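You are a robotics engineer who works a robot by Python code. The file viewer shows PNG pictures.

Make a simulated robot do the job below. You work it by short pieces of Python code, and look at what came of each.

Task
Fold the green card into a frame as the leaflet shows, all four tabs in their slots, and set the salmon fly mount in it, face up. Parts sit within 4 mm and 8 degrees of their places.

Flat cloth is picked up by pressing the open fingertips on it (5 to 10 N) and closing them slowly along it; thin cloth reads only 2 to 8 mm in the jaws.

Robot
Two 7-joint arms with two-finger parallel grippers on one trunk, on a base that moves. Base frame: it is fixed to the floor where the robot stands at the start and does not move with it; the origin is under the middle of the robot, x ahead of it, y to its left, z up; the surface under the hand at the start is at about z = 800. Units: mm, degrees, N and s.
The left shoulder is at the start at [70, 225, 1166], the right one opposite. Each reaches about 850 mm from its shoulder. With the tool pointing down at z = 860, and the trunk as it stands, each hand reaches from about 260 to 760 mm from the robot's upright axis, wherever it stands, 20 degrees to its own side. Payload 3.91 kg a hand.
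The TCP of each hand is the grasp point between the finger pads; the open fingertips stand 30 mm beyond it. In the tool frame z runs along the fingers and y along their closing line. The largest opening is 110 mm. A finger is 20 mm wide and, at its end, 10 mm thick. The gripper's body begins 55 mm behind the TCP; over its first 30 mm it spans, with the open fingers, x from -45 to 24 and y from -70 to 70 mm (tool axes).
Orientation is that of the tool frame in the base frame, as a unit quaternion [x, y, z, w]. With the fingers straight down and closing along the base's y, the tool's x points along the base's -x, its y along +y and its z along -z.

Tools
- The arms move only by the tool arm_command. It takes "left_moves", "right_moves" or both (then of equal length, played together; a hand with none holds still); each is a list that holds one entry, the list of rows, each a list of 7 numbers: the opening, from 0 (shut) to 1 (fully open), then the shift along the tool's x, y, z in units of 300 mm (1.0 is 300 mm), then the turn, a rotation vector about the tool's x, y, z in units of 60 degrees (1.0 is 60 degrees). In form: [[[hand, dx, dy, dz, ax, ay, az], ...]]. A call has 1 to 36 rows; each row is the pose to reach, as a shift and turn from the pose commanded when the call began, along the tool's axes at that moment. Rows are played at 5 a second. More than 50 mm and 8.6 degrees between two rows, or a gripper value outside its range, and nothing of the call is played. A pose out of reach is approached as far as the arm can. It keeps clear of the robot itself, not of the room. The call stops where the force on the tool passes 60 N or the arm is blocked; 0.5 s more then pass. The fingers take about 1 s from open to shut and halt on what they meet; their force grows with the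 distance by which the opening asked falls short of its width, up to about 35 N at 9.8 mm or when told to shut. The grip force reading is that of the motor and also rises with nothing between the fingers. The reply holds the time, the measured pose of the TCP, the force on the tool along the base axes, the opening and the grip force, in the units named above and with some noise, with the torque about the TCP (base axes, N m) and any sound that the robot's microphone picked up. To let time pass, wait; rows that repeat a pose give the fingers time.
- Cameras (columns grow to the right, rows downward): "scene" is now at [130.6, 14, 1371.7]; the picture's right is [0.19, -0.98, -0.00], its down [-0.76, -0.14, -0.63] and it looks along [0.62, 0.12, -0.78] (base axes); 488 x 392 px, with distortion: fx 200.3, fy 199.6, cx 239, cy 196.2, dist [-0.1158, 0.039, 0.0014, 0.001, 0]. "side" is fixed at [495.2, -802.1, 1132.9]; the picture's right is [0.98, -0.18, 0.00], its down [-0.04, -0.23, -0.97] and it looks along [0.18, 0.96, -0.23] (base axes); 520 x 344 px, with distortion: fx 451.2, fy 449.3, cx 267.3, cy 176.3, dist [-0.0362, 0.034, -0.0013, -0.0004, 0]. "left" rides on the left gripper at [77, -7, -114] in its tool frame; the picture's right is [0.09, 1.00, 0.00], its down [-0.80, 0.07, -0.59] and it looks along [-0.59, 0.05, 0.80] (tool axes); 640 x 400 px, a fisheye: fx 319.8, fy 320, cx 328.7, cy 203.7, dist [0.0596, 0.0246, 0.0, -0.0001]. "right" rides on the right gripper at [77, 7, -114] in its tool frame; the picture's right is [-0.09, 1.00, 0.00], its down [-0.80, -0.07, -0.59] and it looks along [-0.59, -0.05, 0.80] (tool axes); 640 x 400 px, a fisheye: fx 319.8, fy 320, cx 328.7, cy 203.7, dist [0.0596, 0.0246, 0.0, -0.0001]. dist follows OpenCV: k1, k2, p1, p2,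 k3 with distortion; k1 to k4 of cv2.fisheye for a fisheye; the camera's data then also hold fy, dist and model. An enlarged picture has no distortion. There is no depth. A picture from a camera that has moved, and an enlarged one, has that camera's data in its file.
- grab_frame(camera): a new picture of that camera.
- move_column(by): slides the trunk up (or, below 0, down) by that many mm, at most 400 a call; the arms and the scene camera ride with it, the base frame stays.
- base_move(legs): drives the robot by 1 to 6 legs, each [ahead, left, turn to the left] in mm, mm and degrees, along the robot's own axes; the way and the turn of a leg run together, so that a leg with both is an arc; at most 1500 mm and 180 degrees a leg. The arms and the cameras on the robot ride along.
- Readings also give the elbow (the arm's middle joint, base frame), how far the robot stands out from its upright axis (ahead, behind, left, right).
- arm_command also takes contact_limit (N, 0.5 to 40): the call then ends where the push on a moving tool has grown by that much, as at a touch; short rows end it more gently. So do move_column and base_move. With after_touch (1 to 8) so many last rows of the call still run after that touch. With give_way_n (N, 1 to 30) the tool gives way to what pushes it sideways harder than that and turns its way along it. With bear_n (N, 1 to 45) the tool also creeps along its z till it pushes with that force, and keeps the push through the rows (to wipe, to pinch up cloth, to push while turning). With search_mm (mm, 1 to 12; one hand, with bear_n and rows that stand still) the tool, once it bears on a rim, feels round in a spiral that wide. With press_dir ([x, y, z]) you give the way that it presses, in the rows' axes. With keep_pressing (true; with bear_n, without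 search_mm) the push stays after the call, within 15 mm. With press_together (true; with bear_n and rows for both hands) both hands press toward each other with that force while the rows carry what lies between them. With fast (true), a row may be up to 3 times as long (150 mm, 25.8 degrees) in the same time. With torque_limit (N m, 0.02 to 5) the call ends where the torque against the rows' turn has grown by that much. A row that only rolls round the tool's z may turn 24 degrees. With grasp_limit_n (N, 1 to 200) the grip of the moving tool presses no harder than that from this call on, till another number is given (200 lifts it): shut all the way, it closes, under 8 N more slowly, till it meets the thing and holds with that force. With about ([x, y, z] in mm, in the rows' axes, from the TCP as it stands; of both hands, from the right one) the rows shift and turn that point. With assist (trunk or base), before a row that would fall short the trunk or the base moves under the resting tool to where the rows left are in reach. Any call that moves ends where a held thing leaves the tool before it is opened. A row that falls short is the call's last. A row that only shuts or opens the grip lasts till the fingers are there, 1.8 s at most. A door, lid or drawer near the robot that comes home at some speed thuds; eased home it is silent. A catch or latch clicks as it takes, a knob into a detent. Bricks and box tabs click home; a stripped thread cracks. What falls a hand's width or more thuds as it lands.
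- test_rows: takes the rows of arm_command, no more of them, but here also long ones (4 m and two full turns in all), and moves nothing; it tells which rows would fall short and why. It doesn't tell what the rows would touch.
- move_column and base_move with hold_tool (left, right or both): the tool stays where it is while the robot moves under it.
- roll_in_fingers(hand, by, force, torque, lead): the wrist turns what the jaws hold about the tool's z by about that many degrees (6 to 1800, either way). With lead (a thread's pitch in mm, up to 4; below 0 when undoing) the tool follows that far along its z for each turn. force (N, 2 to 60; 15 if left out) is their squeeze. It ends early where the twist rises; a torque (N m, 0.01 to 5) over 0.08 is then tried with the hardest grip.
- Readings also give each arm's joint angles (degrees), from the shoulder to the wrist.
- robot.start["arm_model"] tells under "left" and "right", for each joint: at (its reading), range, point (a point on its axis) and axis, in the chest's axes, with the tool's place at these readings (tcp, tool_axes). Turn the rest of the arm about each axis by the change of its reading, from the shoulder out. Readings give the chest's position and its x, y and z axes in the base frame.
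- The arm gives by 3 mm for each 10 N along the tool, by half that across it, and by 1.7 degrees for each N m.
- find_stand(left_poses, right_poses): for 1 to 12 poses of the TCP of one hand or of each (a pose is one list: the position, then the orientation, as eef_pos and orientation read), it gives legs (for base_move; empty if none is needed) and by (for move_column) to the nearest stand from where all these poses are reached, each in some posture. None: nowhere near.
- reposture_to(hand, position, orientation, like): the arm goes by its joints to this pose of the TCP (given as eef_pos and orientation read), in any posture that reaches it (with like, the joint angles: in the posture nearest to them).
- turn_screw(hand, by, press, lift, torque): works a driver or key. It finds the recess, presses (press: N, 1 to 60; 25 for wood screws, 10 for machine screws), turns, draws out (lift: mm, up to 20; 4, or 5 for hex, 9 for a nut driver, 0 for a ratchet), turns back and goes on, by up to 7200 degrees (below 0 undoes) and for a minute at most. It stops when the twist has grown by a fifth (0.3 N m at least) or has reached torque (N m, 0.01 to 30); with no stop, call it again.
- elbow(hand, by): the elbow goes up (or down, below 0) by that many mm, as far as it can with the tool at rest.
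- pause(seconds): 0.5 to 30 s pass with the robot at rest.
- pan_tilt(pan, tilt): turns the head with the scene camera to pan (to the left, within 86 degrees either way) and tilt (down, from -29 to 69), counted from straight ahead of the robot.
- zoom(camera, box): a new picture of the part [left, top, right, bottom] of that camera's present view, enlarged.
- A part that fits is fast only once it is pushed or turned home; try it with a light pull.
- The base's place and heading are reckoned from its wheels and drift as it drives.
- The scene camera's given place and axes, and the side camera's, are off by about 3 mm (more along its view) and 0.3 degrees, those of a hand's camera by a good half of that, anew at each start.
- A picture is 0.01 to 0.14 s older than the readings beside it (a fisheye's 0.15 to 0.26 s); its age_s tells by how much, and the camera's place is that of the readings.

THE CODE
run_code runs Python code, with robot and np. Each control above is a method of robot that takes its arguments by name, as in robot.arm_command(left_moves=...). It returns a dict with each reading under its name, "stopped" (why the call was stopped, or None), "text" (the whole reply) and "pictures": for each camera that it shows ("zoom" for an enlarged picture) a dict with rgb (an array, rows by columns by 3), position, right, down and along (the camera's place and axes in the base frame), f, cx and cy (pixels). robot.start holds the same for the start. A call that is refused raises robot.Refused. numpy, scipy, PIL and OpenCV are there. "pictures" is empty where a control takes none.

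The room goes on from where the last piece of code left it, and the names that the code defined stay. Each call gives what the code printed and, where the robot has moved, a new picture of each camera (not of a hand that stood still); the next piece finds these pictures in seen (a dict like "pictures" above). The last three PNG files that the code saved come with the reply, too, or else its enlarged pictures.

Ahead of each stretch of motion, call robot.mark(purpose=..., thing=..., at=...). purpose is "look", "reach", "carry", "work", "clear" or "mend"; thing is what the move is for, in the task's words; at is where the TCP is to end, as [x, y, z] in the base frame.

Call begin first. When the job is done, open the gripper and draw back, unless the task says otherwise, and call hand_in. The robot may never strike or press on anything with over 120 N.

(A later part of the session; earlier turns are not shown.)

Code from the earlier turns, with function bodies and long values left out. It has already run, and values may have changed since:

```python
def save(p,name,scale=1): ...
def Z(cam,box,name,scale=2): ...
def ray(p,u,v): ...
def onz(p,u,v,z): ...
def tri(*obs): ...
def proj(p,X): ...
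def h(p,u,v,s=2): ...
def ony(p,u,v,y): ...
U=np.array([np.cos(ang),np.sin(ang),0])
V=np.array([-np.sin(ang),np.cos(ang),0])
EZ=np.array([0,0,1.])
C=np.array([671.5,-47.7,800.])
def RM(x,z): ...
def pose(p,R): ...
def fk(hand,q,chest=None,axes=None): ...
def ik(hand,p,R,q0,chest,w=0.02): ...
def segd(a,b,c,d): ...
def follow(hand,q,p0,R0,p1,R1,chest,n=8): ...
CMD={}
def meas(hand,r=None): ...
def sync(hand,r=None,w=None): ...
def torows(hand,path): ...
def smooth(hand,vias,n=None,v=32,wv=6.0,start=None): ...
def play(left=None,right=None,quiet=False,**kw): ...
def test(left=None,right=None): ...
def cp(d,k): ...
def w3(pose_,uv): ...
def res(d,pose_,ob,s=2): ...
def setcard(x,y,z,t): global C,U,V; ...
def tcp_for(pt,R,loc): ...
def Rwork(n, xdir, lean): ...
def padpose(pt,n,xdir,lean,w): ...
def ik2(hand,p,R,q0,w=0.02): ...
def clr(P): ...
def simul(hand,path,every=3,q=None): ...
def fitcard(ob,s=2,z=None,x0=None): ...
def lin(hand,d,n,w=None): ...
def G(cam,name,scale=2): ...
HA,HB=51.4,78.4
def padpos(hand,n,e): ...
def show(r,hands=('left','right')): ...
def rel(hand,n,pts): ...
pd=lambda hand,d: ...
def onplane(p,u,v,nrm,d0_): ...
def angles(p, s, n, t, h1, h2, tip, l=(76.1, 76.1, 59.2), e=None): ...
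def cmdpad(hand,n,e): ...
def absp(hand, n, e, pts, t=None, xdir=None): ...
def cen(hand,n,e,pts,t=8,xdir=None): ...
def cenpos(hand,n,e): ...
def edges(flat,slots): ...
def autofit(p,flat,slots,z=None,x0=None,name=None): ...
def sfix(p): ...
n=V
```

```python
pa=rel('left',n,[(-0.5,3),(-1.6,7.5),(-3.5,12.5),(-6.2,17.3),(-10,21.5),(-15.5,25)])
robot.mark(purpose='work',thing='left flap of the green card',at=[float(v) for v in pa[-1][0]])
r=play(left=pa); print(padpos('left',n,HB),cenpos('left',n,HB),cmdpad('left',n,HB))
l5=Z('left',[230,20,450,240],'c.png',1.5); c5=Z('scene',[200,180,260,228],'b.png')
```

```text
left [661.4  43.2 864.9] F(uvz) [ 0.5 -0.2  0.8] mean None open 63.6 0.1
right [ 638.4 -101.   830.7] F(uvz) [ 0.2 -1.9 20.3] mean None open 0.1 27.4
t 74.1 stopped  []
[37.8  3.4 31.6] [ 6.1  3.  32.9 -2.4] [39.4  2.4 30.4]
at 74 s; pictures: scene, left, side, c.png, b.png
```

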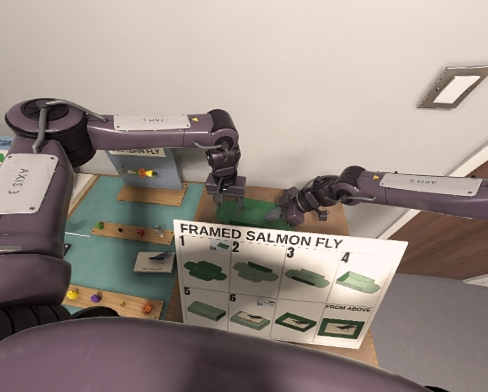

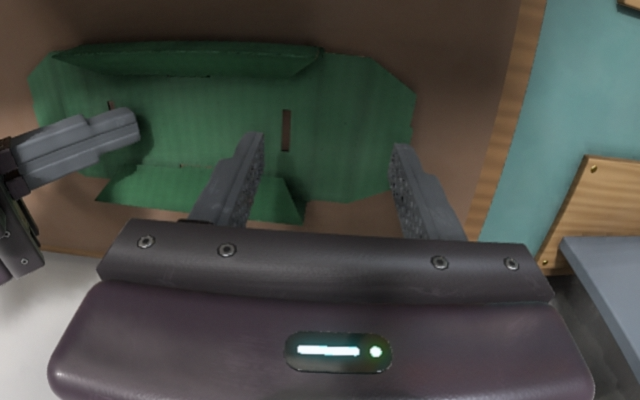

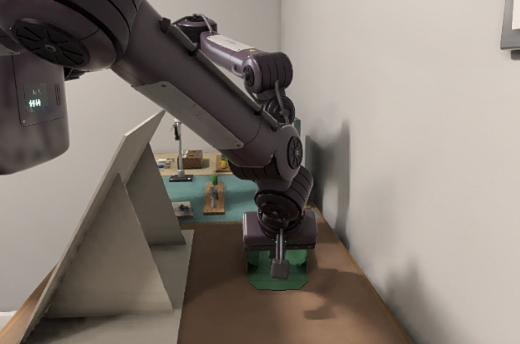

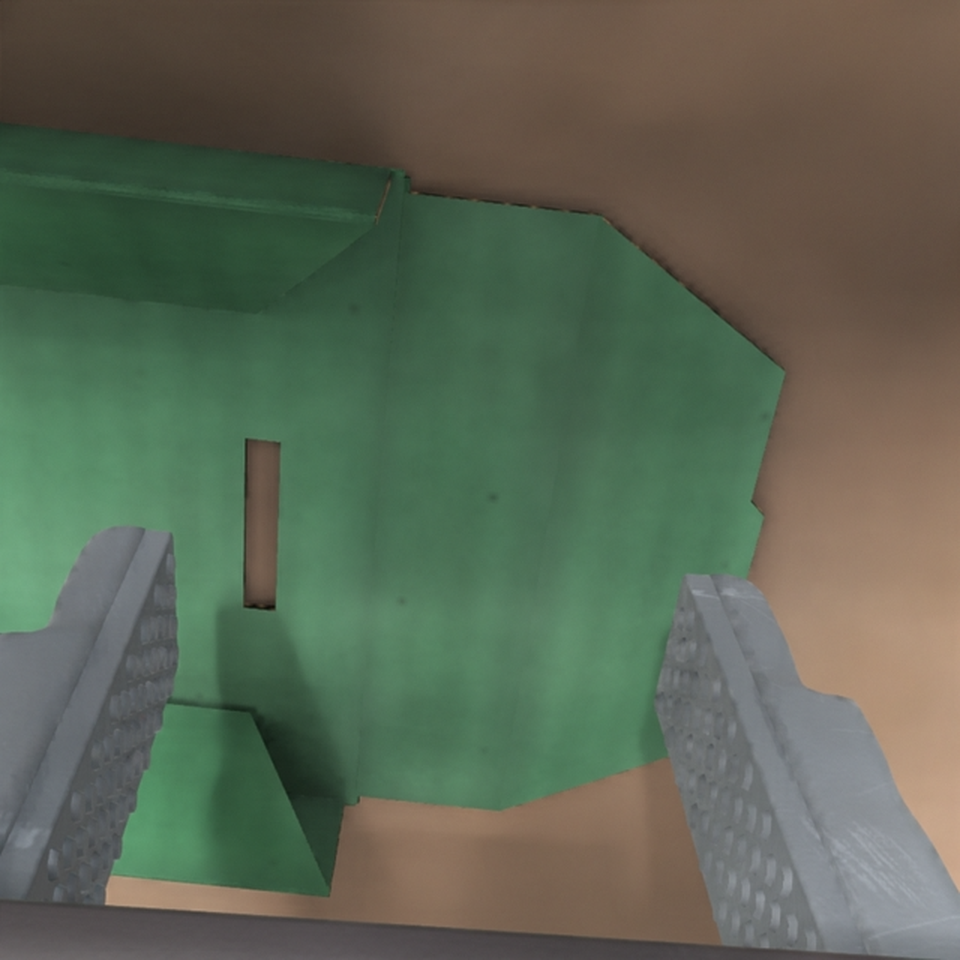

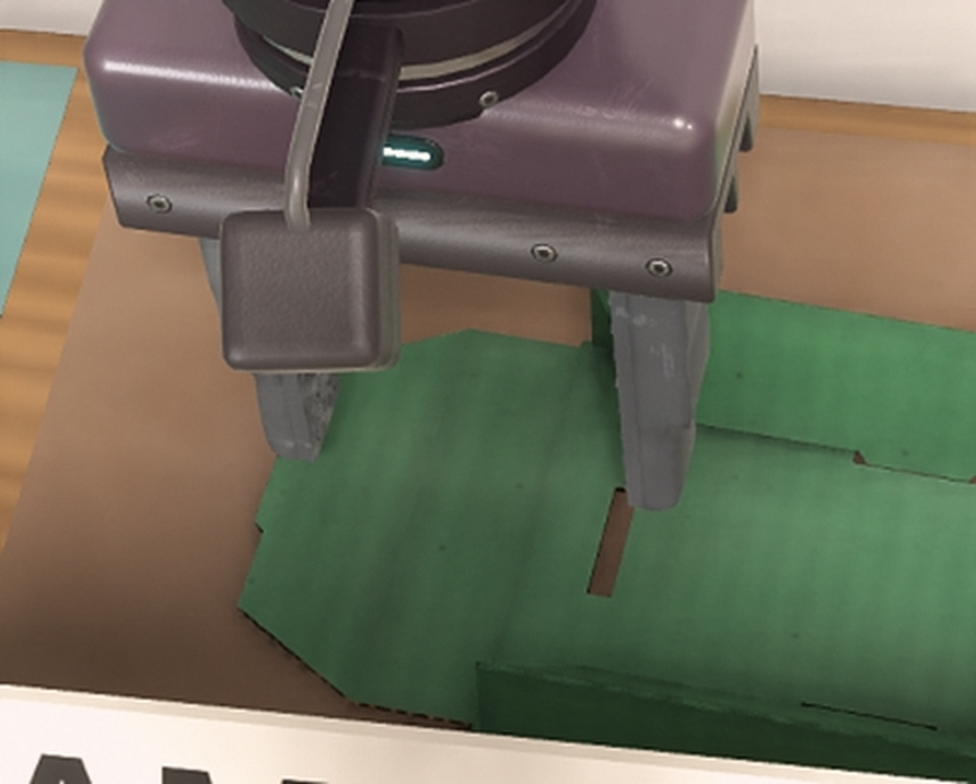

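```python
for uv,l in [((238,606),32.4),((358,704),49.1),((472,722),49.1)]:
    X=onplane(*h(c5,*uv),-U,C@(-U)+l)-C; print(X@V-HB,X[2])
sync('left')
pa=absp('left',n,HB,[(46,27),(56,18),(60.5,8),(61,2),(60,0.6)],t=2)
robot.mark(purpose='mend',thing='left flap of the green card',at=[float(v) for v in pa[-1][0]])
r=play(left=pa); print(padpos('left',n,HB))
r=play(left=rel('left',n,[(0,0),(0,0),(0,0)]),bear_n=4.5,press_dir=pd('left',-n)); print(padpos('left',n,HB))
l5=Z('left',[360,125,430,205],'c.png',1.5); c5=Z('scene',[203,195,243,225],'b.png')
```

```text
52.01904147282099 -2.013825440385972
21.44338308253728 -3.6218032586103845
-2.78587962503795 -2.1152715316546846
left [664.1  63.3 832.9] F(uvz) [-0.7  0.3  0.7] mean None open 63.6 0.1
right [ 638.4 -101.   830.7] F(uvz) [ 1.1 -1.6 20.9] mean None open 0.1 26.8
t 75.3 stopped  []
[58.2  4.  -0.4]
left [663.6  60.8 832.7] F(uvz) [-1.4  4.2 -0.2] mean [0.39, 1.36, 0.34] open 64.2 1.8
right [ 638.5 -101.   830.7] F(uvz) [ 0.6 -3.6 20.2] mean [0.67, -1.87, 20.08] open 0.1 27.8
t 76.1 stopped  []
[56.   4.  -0.5]
at 76 s; pictures: scene, left, side, c.png, b.png
```

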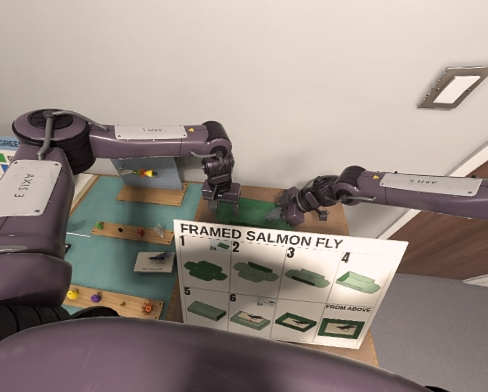

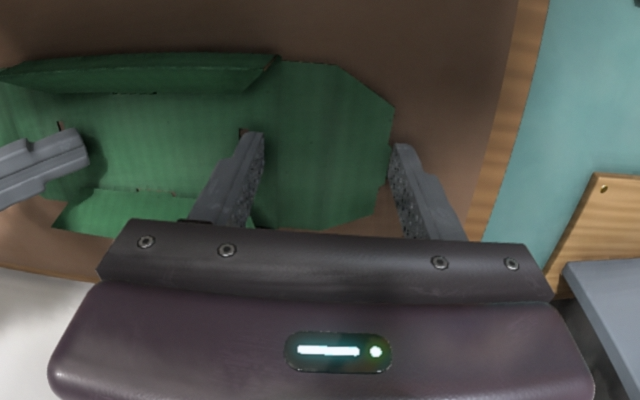

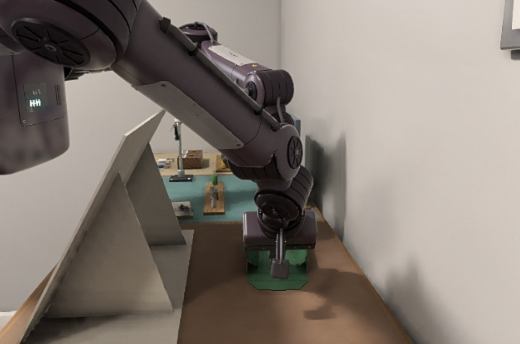

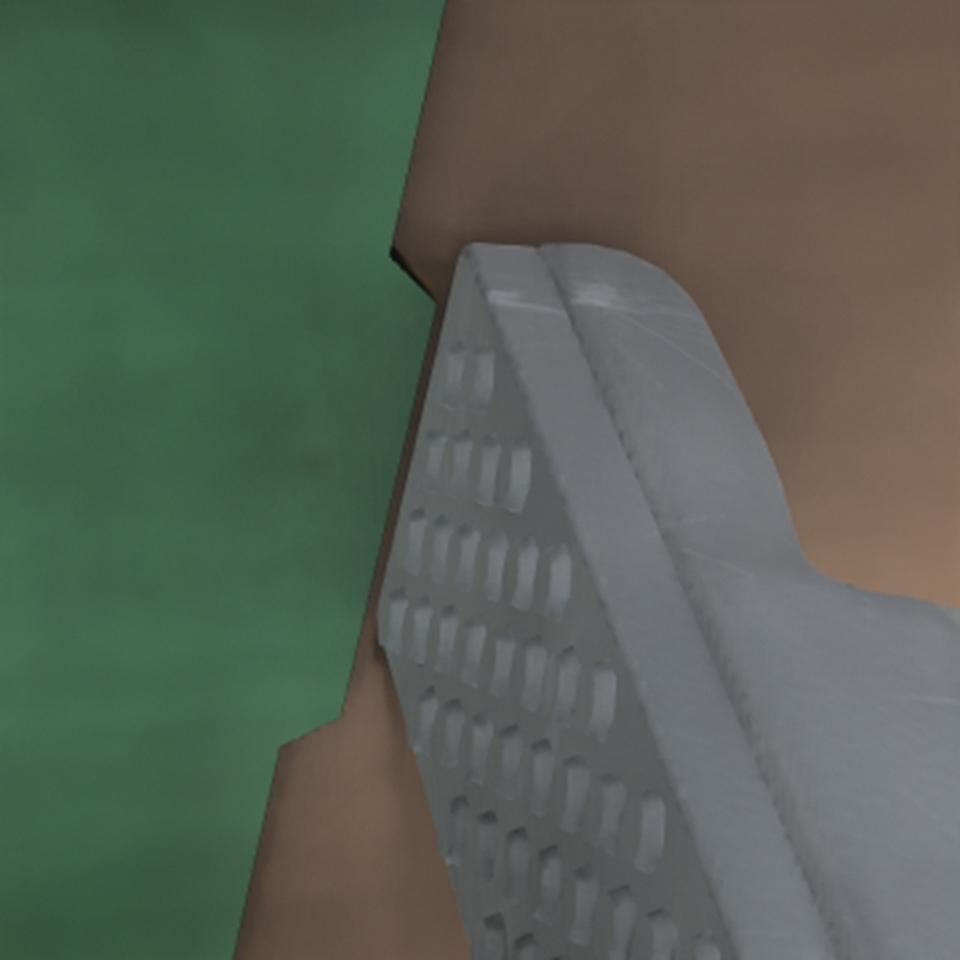

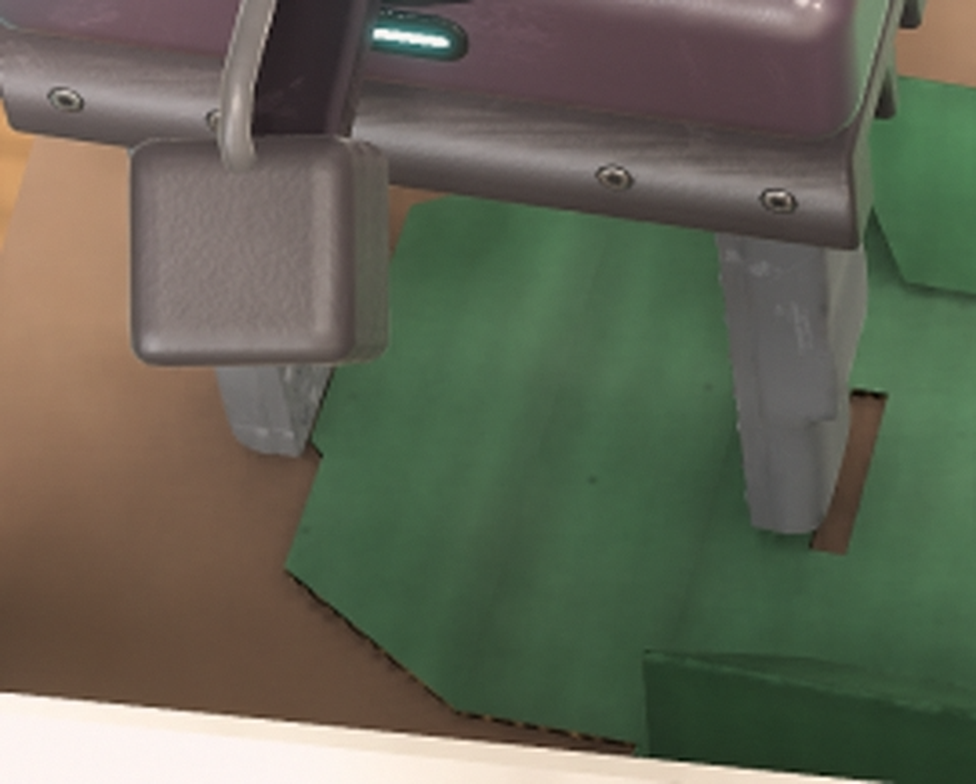

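```python
robot.mark(purpose='work',thing='left flap of the green card',at=[float(v) for v in CMD['left'][0]+EZ*3])
r=play(left=rel('left',n,[(0,1.0),(0,2.3),(0,3.2)]),bear_n=4.5,press_dir=pd('left',-n)); print(padpos('left',n,HB))
l5=Z('left',[360,125,430,205],'c.png',1); c5=Z('scene',[203,195,243,225],'b.png')
```

```text
left [662.1  60.3 834.5] F(uvz) [0.6 5.1 0.2] mean None open 64.2 2.9
right [ 638.5 -100.9  830.8] F(uvz) [ 1.  -3.4 20.4] mean None open 0.1 27.5
t 77.0 stopped  []
[55.4  5.5  1.4]
at 77 s; pictures: scene, side, c.png, b.png
```

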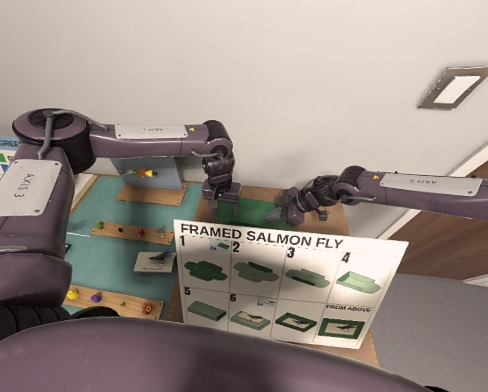

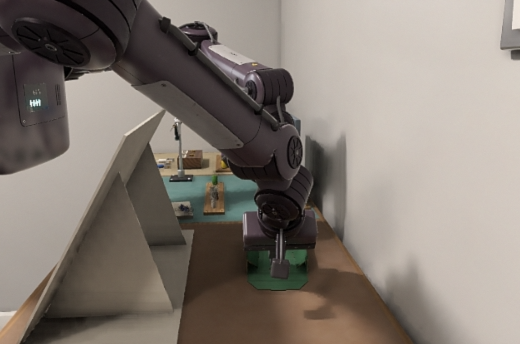

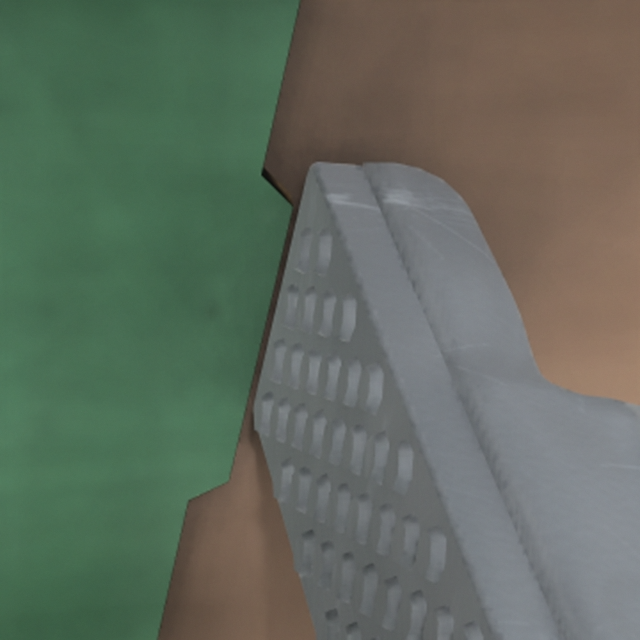

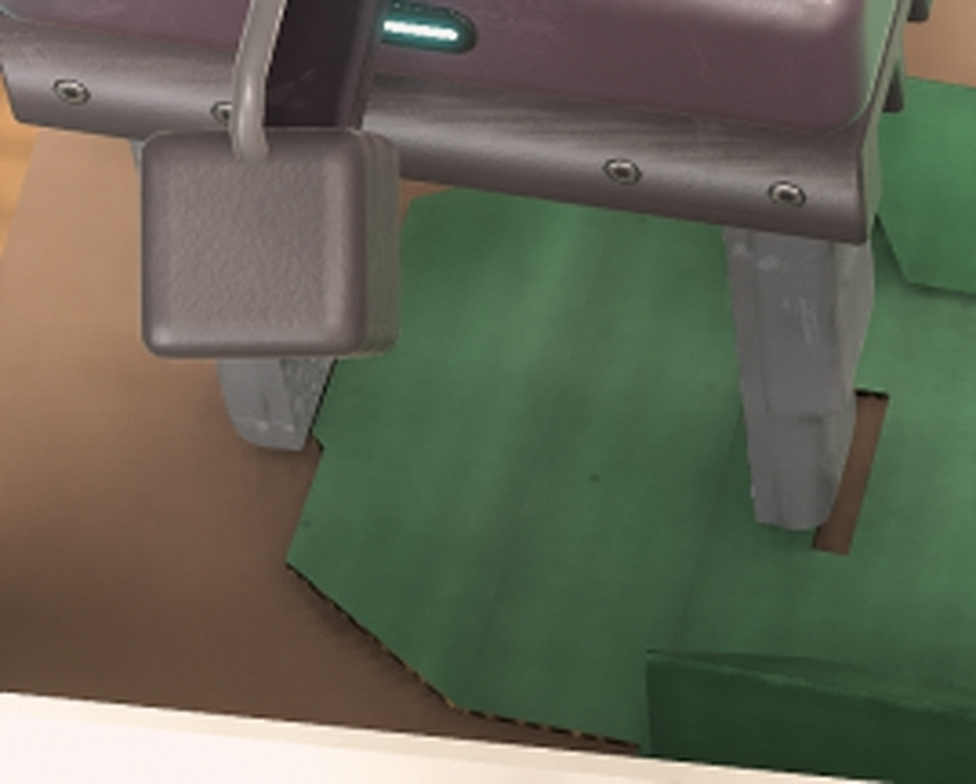

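```python
r=play(left=rel('left',n,[(0,1.2),(0.2,2.2),(1.6,2.2),(3.4,1.8),(4.2,-0.5),(4.2,-2.2),(3.9,-2.8)])); print(padpos('left',n,HB))
l5=Z('left',[360,125,430,205],'c.png',1); c5=Z('scene',[203,195,243,225],'b.png')
```

```text
left [664.4  61.9 833. ] F(uvz) [-0.6  0.4  0.4] mean None open 63.7 0.1
right [ 638.4 -101.   830.7] F(uvz) [ 0.6 -1.8 19.8] mean None open 0.1 27.1
t 78.5 stopped  []
[56.8  3.4 -0.4]
at 79 s; pictures: scene, side, c.png, b.png
```

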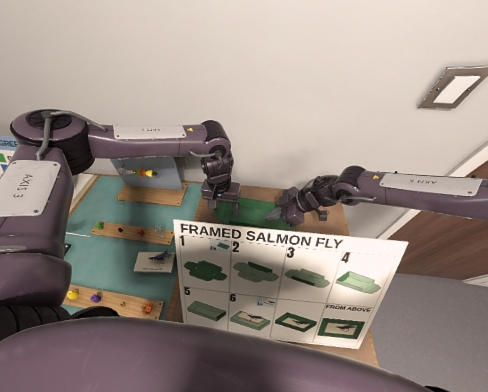

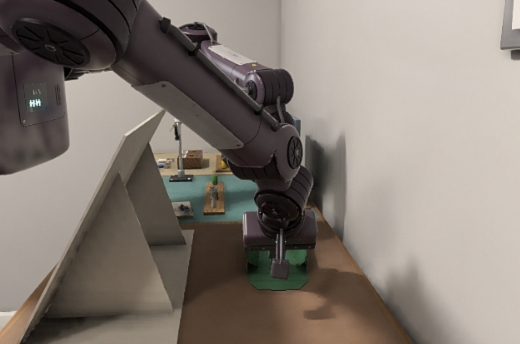

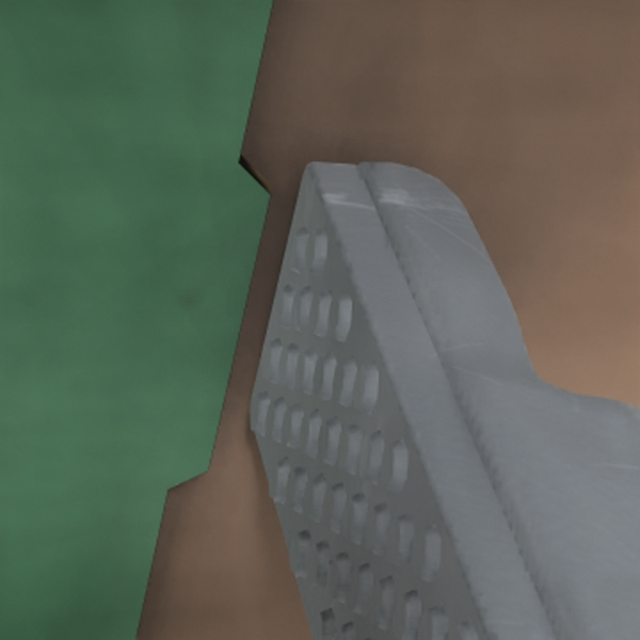

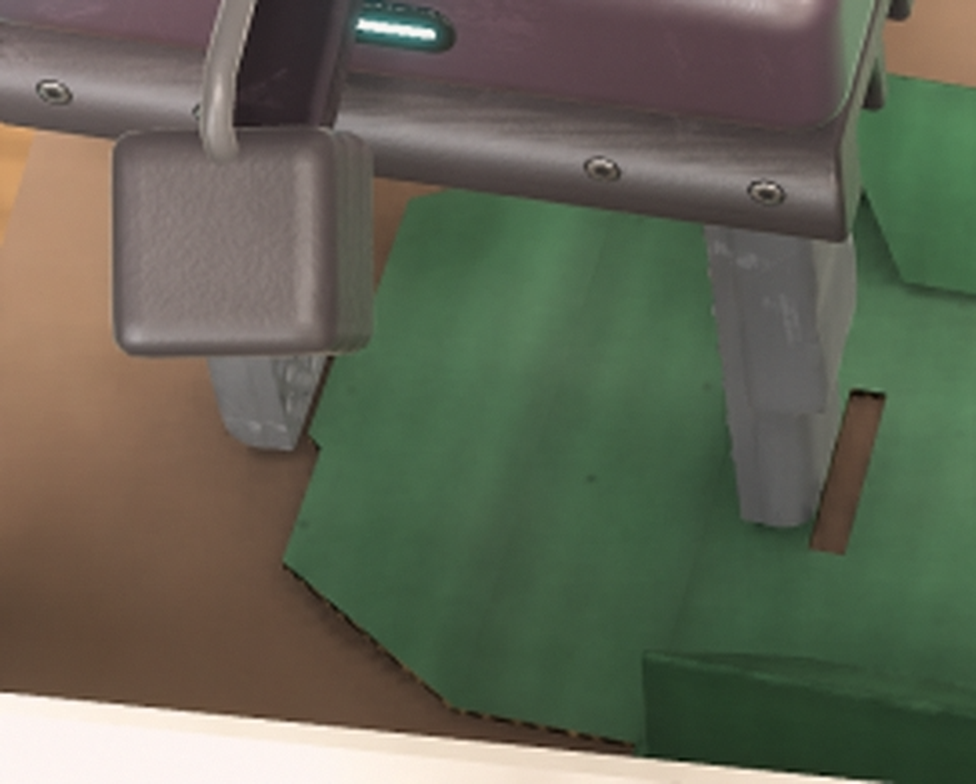

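```python
r=play(left=rel('left',n,[(0.2,-1.5),(0.2,-3),(0.2,-4.2),(0.2,-5.4)]),contact_limit=2); print(padpos('left',n,HB))
r=play(left=rel('left',n,[(0,-0.4),(0,-0.6),(0,-0.6)]),bear_n=6,press_dir=pd('left',-n)); print(padpos('left',n,HB))
l5=Z('left',[360,125,430,205],'c.png',1.5); c5=Z('scene',[203,195,243,225],'b.png')
```

```text
left [663.6  61.6 830.7] F(uvz) [0.1 0.5 0.2] mean None open 63.8 0.1
right [ 638.4 -101.   830.7] F(uvz) [ 1.3 -1.8 20.4] mean None open 0.1 27.1
t 79.6 stopped stopped in row 3 (left hand): the force on the tool changed by as much as was asked; the c []
[56.5  4.2 -2.6]
left [663.4  60.9 831.1] F(uvz) [0.  4.1 1.1] mean None open 64.3 2.0
right [ 638.4 -100.9  830.8] F(uvz) [ 0.6 -2.9 20.1] mean None open 0.1 27.2
t 80.4 stopped  []
[56.2  4.3 -2. ]
at 80 s; pictures: scene, side, c.png, b.png
```

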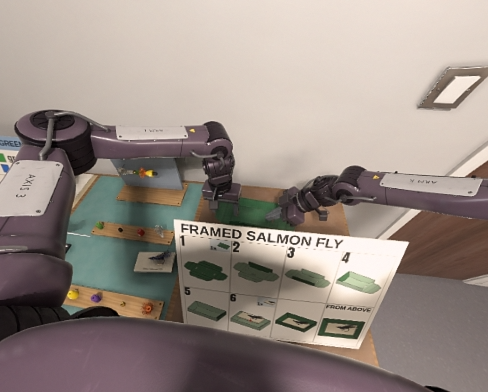

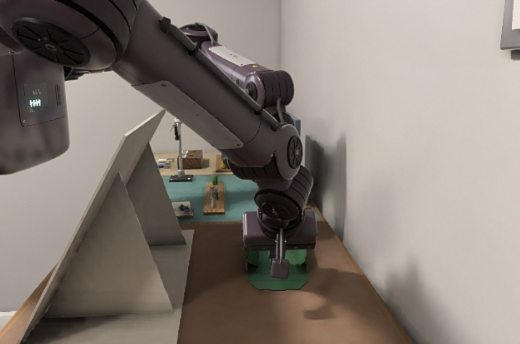

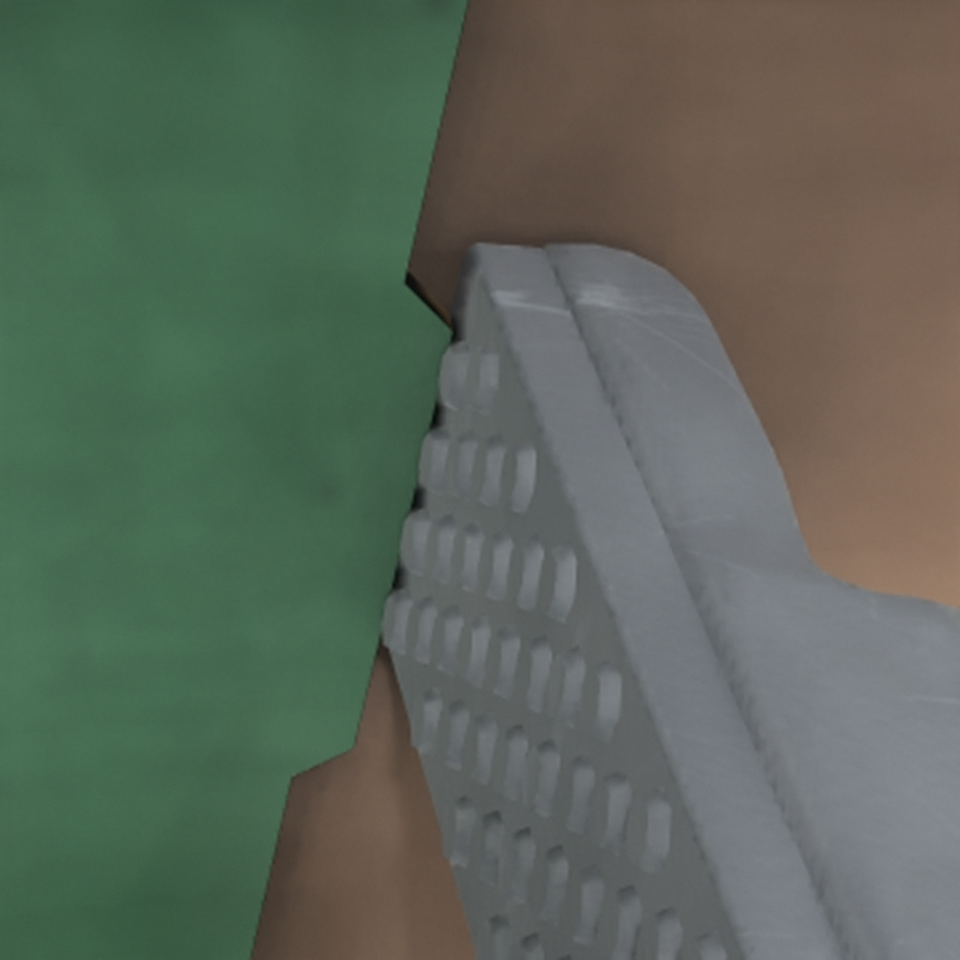

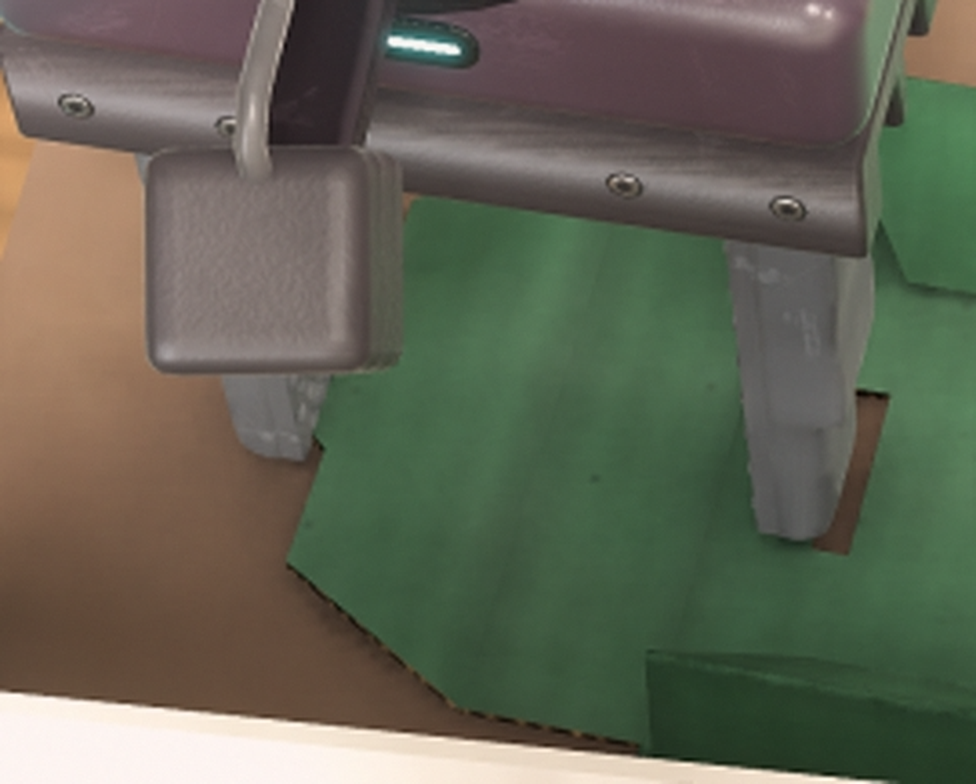

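```python
pa=rel('left',n,[(0,0.8),(0,2.5),(0,5),(-0.3,8),(-0.8,11.5),(-1.6,15),(-2.6,18),(-3,19)])
robot.mark(purpose='work',thing='left flap of the green card',at=[float(v) for v in pa[-1][0]])
r=play(left=pa,bear_n=6,press_dir=pd('left',-n)); print(padpos('left',n,HB),cenpos('left',n,HB))
l5=Z('left',[360,125,430,205],'c.png',1.5); c5=Z('scene',[200,180,260,228],'b.png')
```

```text
left [663.7  58.2 850.3] F(uvz) [0.9 4.6 0.3] mean None open 64.5 2.3
right [ 638.4 -100.9  830.8] F(uvz) [ 0.1 -2.2 21.6] mean None open 0.1 26.8
t 82.3 stopped  []
[53.6  3.5 17.2] [21.4  3.3 18.3 -2.1]
at 82 s; pictures: scene, left, side, c.png, b.png
```

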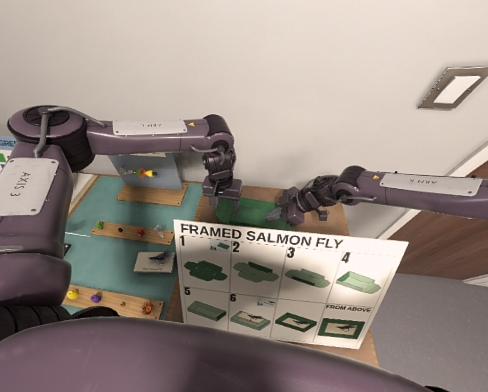

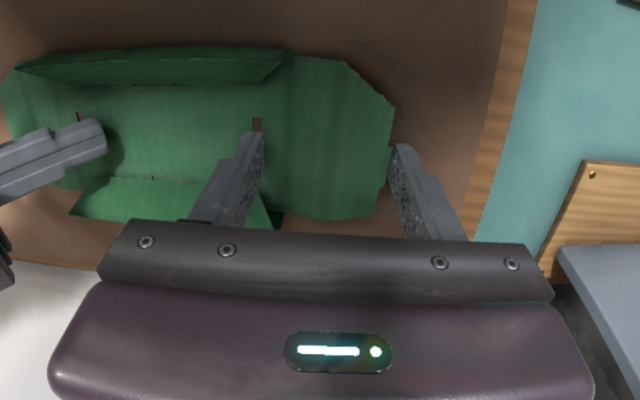

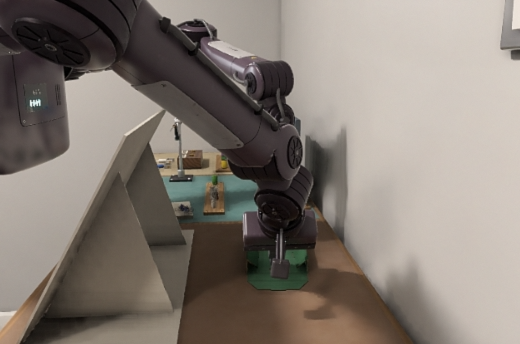

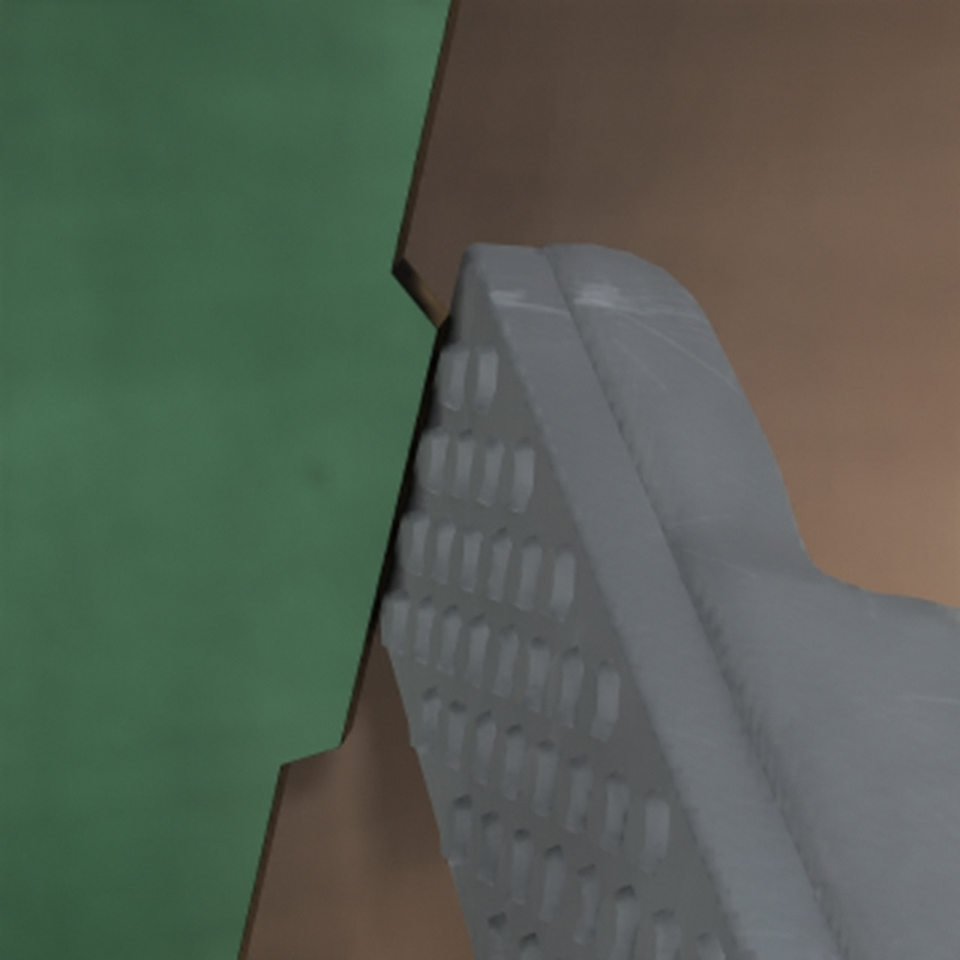

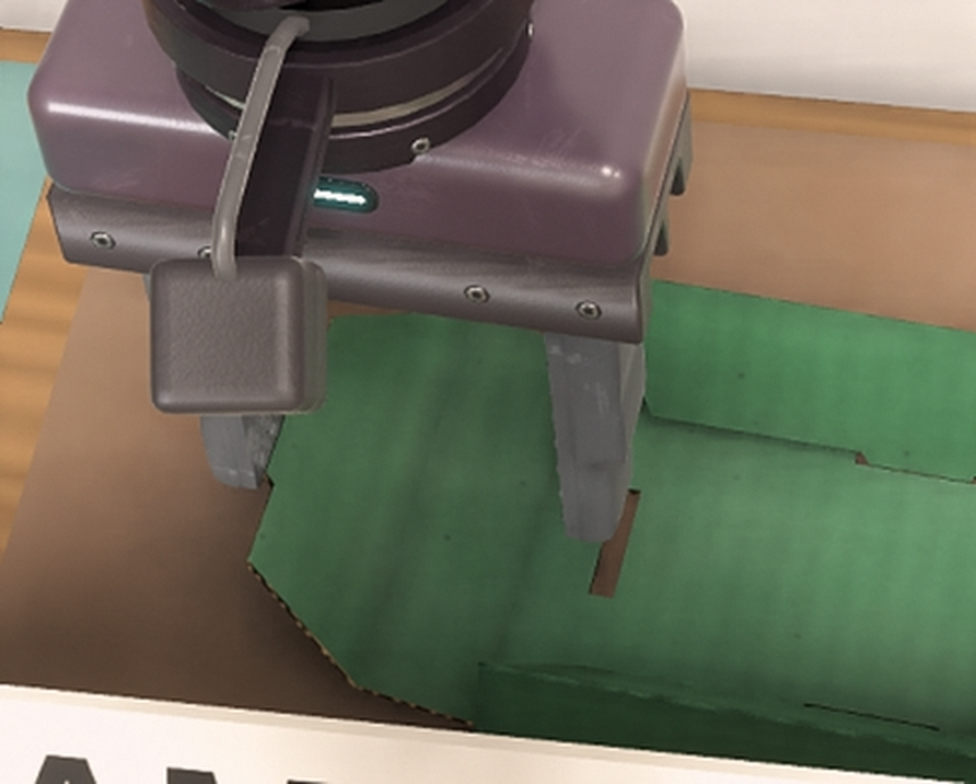

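```python
pa=rel('left',n,[(-2,4),(-4.7,8),(-8.6,11.2),(-14,13)])
pa+=cen('left',n,HB,[(5,34,-1.5,48),(3.5,37,0,28),(1.5,38,1.5,10),(-1,38,4,4.5),(-2.5,38,6,4.5),(-2.8,38,7,4.5)],t=2.5)
robot.mark(purpose='work',thing='left flap of the green card',at=[float(v) for v in pa[-1][0]])
r=play(left=pa); print(cenpos('left',n,HB))
l5=Z('left',[220,20,440,240],'c.png',1.5); c5=Z('scene',[200,180,260,228],'b.png')
```

```text
left [660.5  26.8 870.9] F(uvz) [1.2 0.9 0.8] mean None open 4.3 1.8
right [ 638.4 -101.   830.7] F(uvz) [ 0. -2. 20.] mean None open 0.1 27.2
t 84.6 stopped  []
[-5.6  1.2 39.1  6.4]
at 85 s; pictures: scene, left, side, c.png, b.png
```

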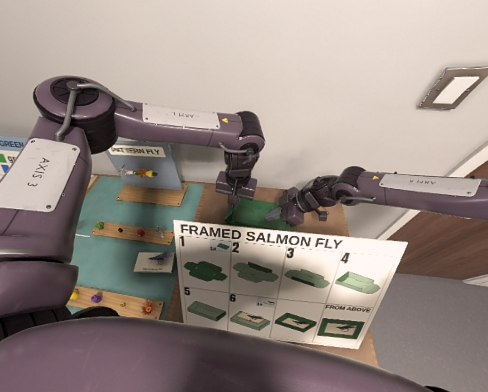

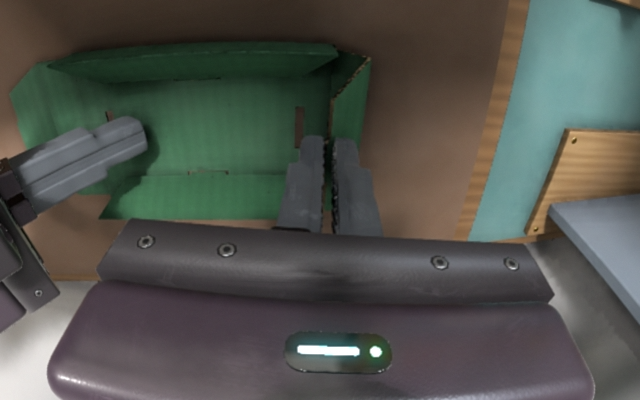

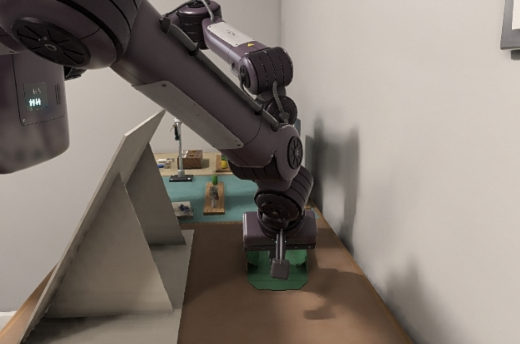

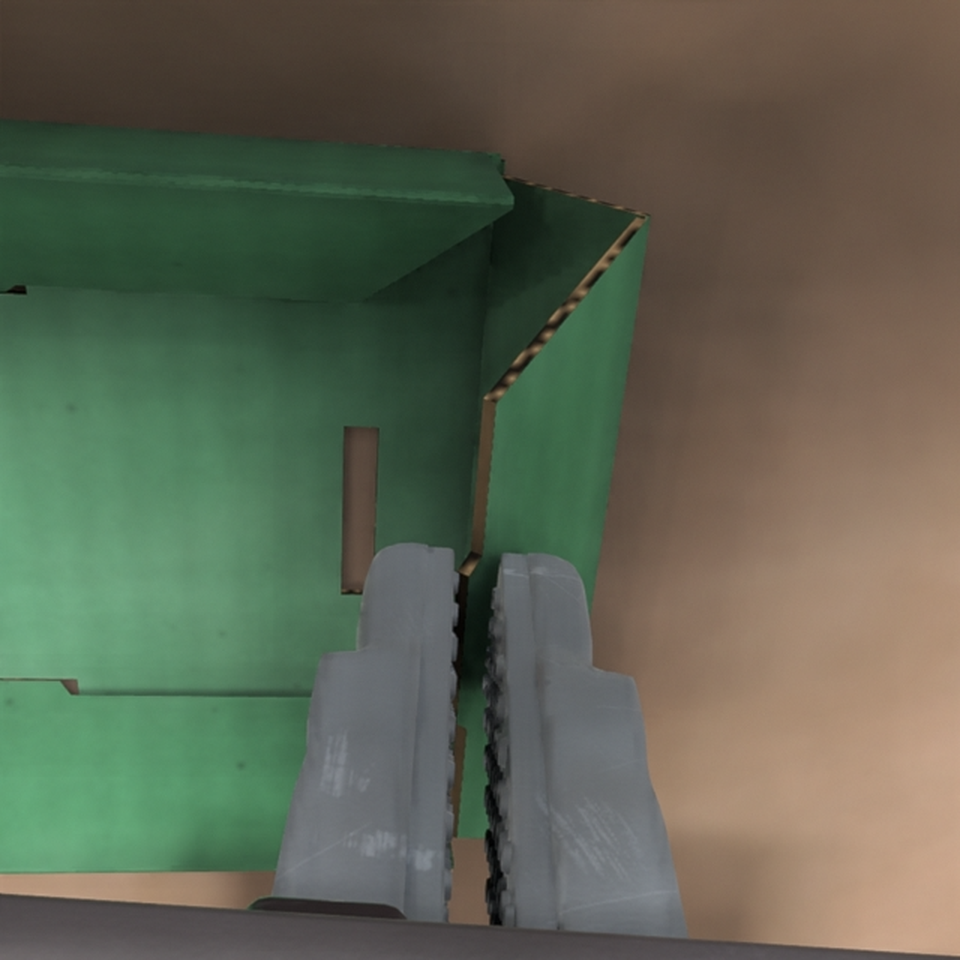

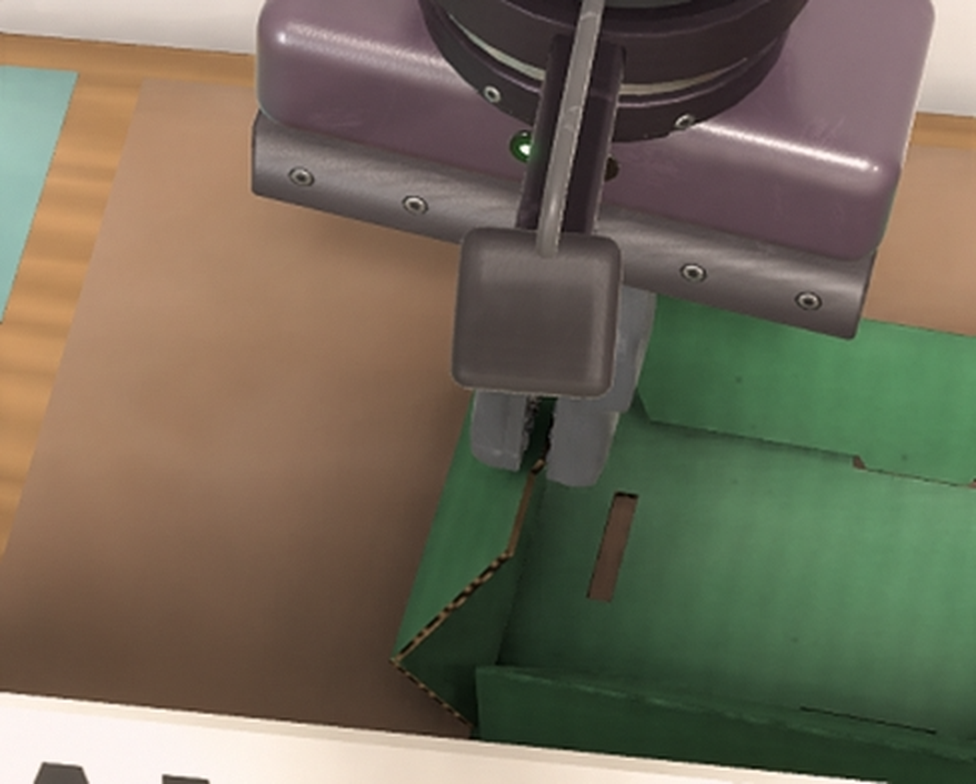

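```python
def lfix(p,hand='left'):
    q=dict(p); _,R=meas(hand); q['position']=np.array(p['position'])+R@CAMOFF[hand]; return q
CAMOFF={'left':np.array([-1.4,1.45,0])}
angles(lfix(l5),1.5,n,-U,(506,179),(644,217),(490,398),l=(49.1,49.1,32.4),e=HB)
X=onplane(*h(lfix(l5),464,572,1.5),-U,C@(-U)+11.2)-C; print('tab',X@V-HB,X[2])
for uv in [(343,427),(379,428),(341,593)]:
    X=onz(*h(lfix(l5),*uv,1.5),801.5)-C; print('slot',X@V-HB,X@U)
angles(c5,2,n,-U,(470,726),(394,659),(510,555),l=(49.1,49.1,32.4),e=HB)
l6=Z('left',[310,125,355,175],'a.png',1.5)
```

```text
pts [array([-0.8,  9.6]), array([13.3, 28.1]), array([-5.7, 44.7])] L 23.2 25.2 th1 52.7 th2 86.0
tab -7.149320279430114 45.505915401695916
slot -20.746001558250896 -12.32250386786466
slot -15.332462368040026 -12.39280012285048
slot -20.590181947711287 15.281088830596634
pts [array([-2.4, -2.5]), array([12.4, 18.1]), array([-8. , 37.5])] L 25.4 28.2 th1 54.2 th2 82.2
at 85 s; pictures: a.png
```

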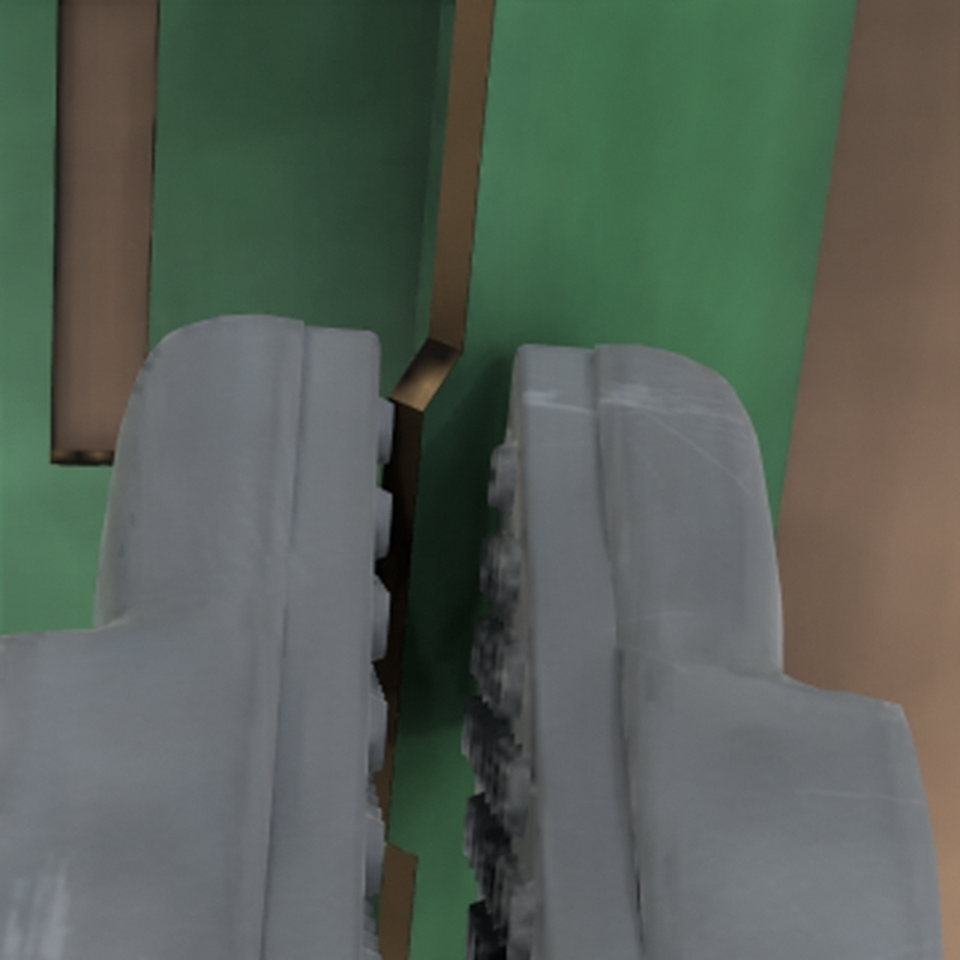

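```python
sync('left')
pa=cen('left',n,HB,[(-13.5,36,4,4.5),(-21.5,30.5,1.5,4.5),(-26.8,24.7,0,4.5),(-29.2,19.5,0,4.5),(-29.8,15,0,4.5),(-29.6,13.5,0,4.5)],t=1)
robot.mark(purpose='work',thing='left tab into its slot',at=[float(v) for v in pa[-1][0]])
r=play(left=pa); print(cenpos('left',n,HB))
l5=Z('left',[220,20,440,240],'c.png',1.5); c5=Z('scene',[205,185,265,228],'b.png'); s5=Z('side',[240,228,320,285],'a.png')
```

```text
left [655.    7.2 845.6] F(uvz) [-0.3  0.1  2.8] mean None open 3.9 0.3
right [ 638.4 -101.   830.7] F(uvz) [ 1.6 -1.1 19.1] mean None open 0.1 27.6
t 86.2 stopped  []
[-29.1   3.2  13.6   0.2]
at 86 s; pictures: scene, left, side, c.png, b.png, a.png
```

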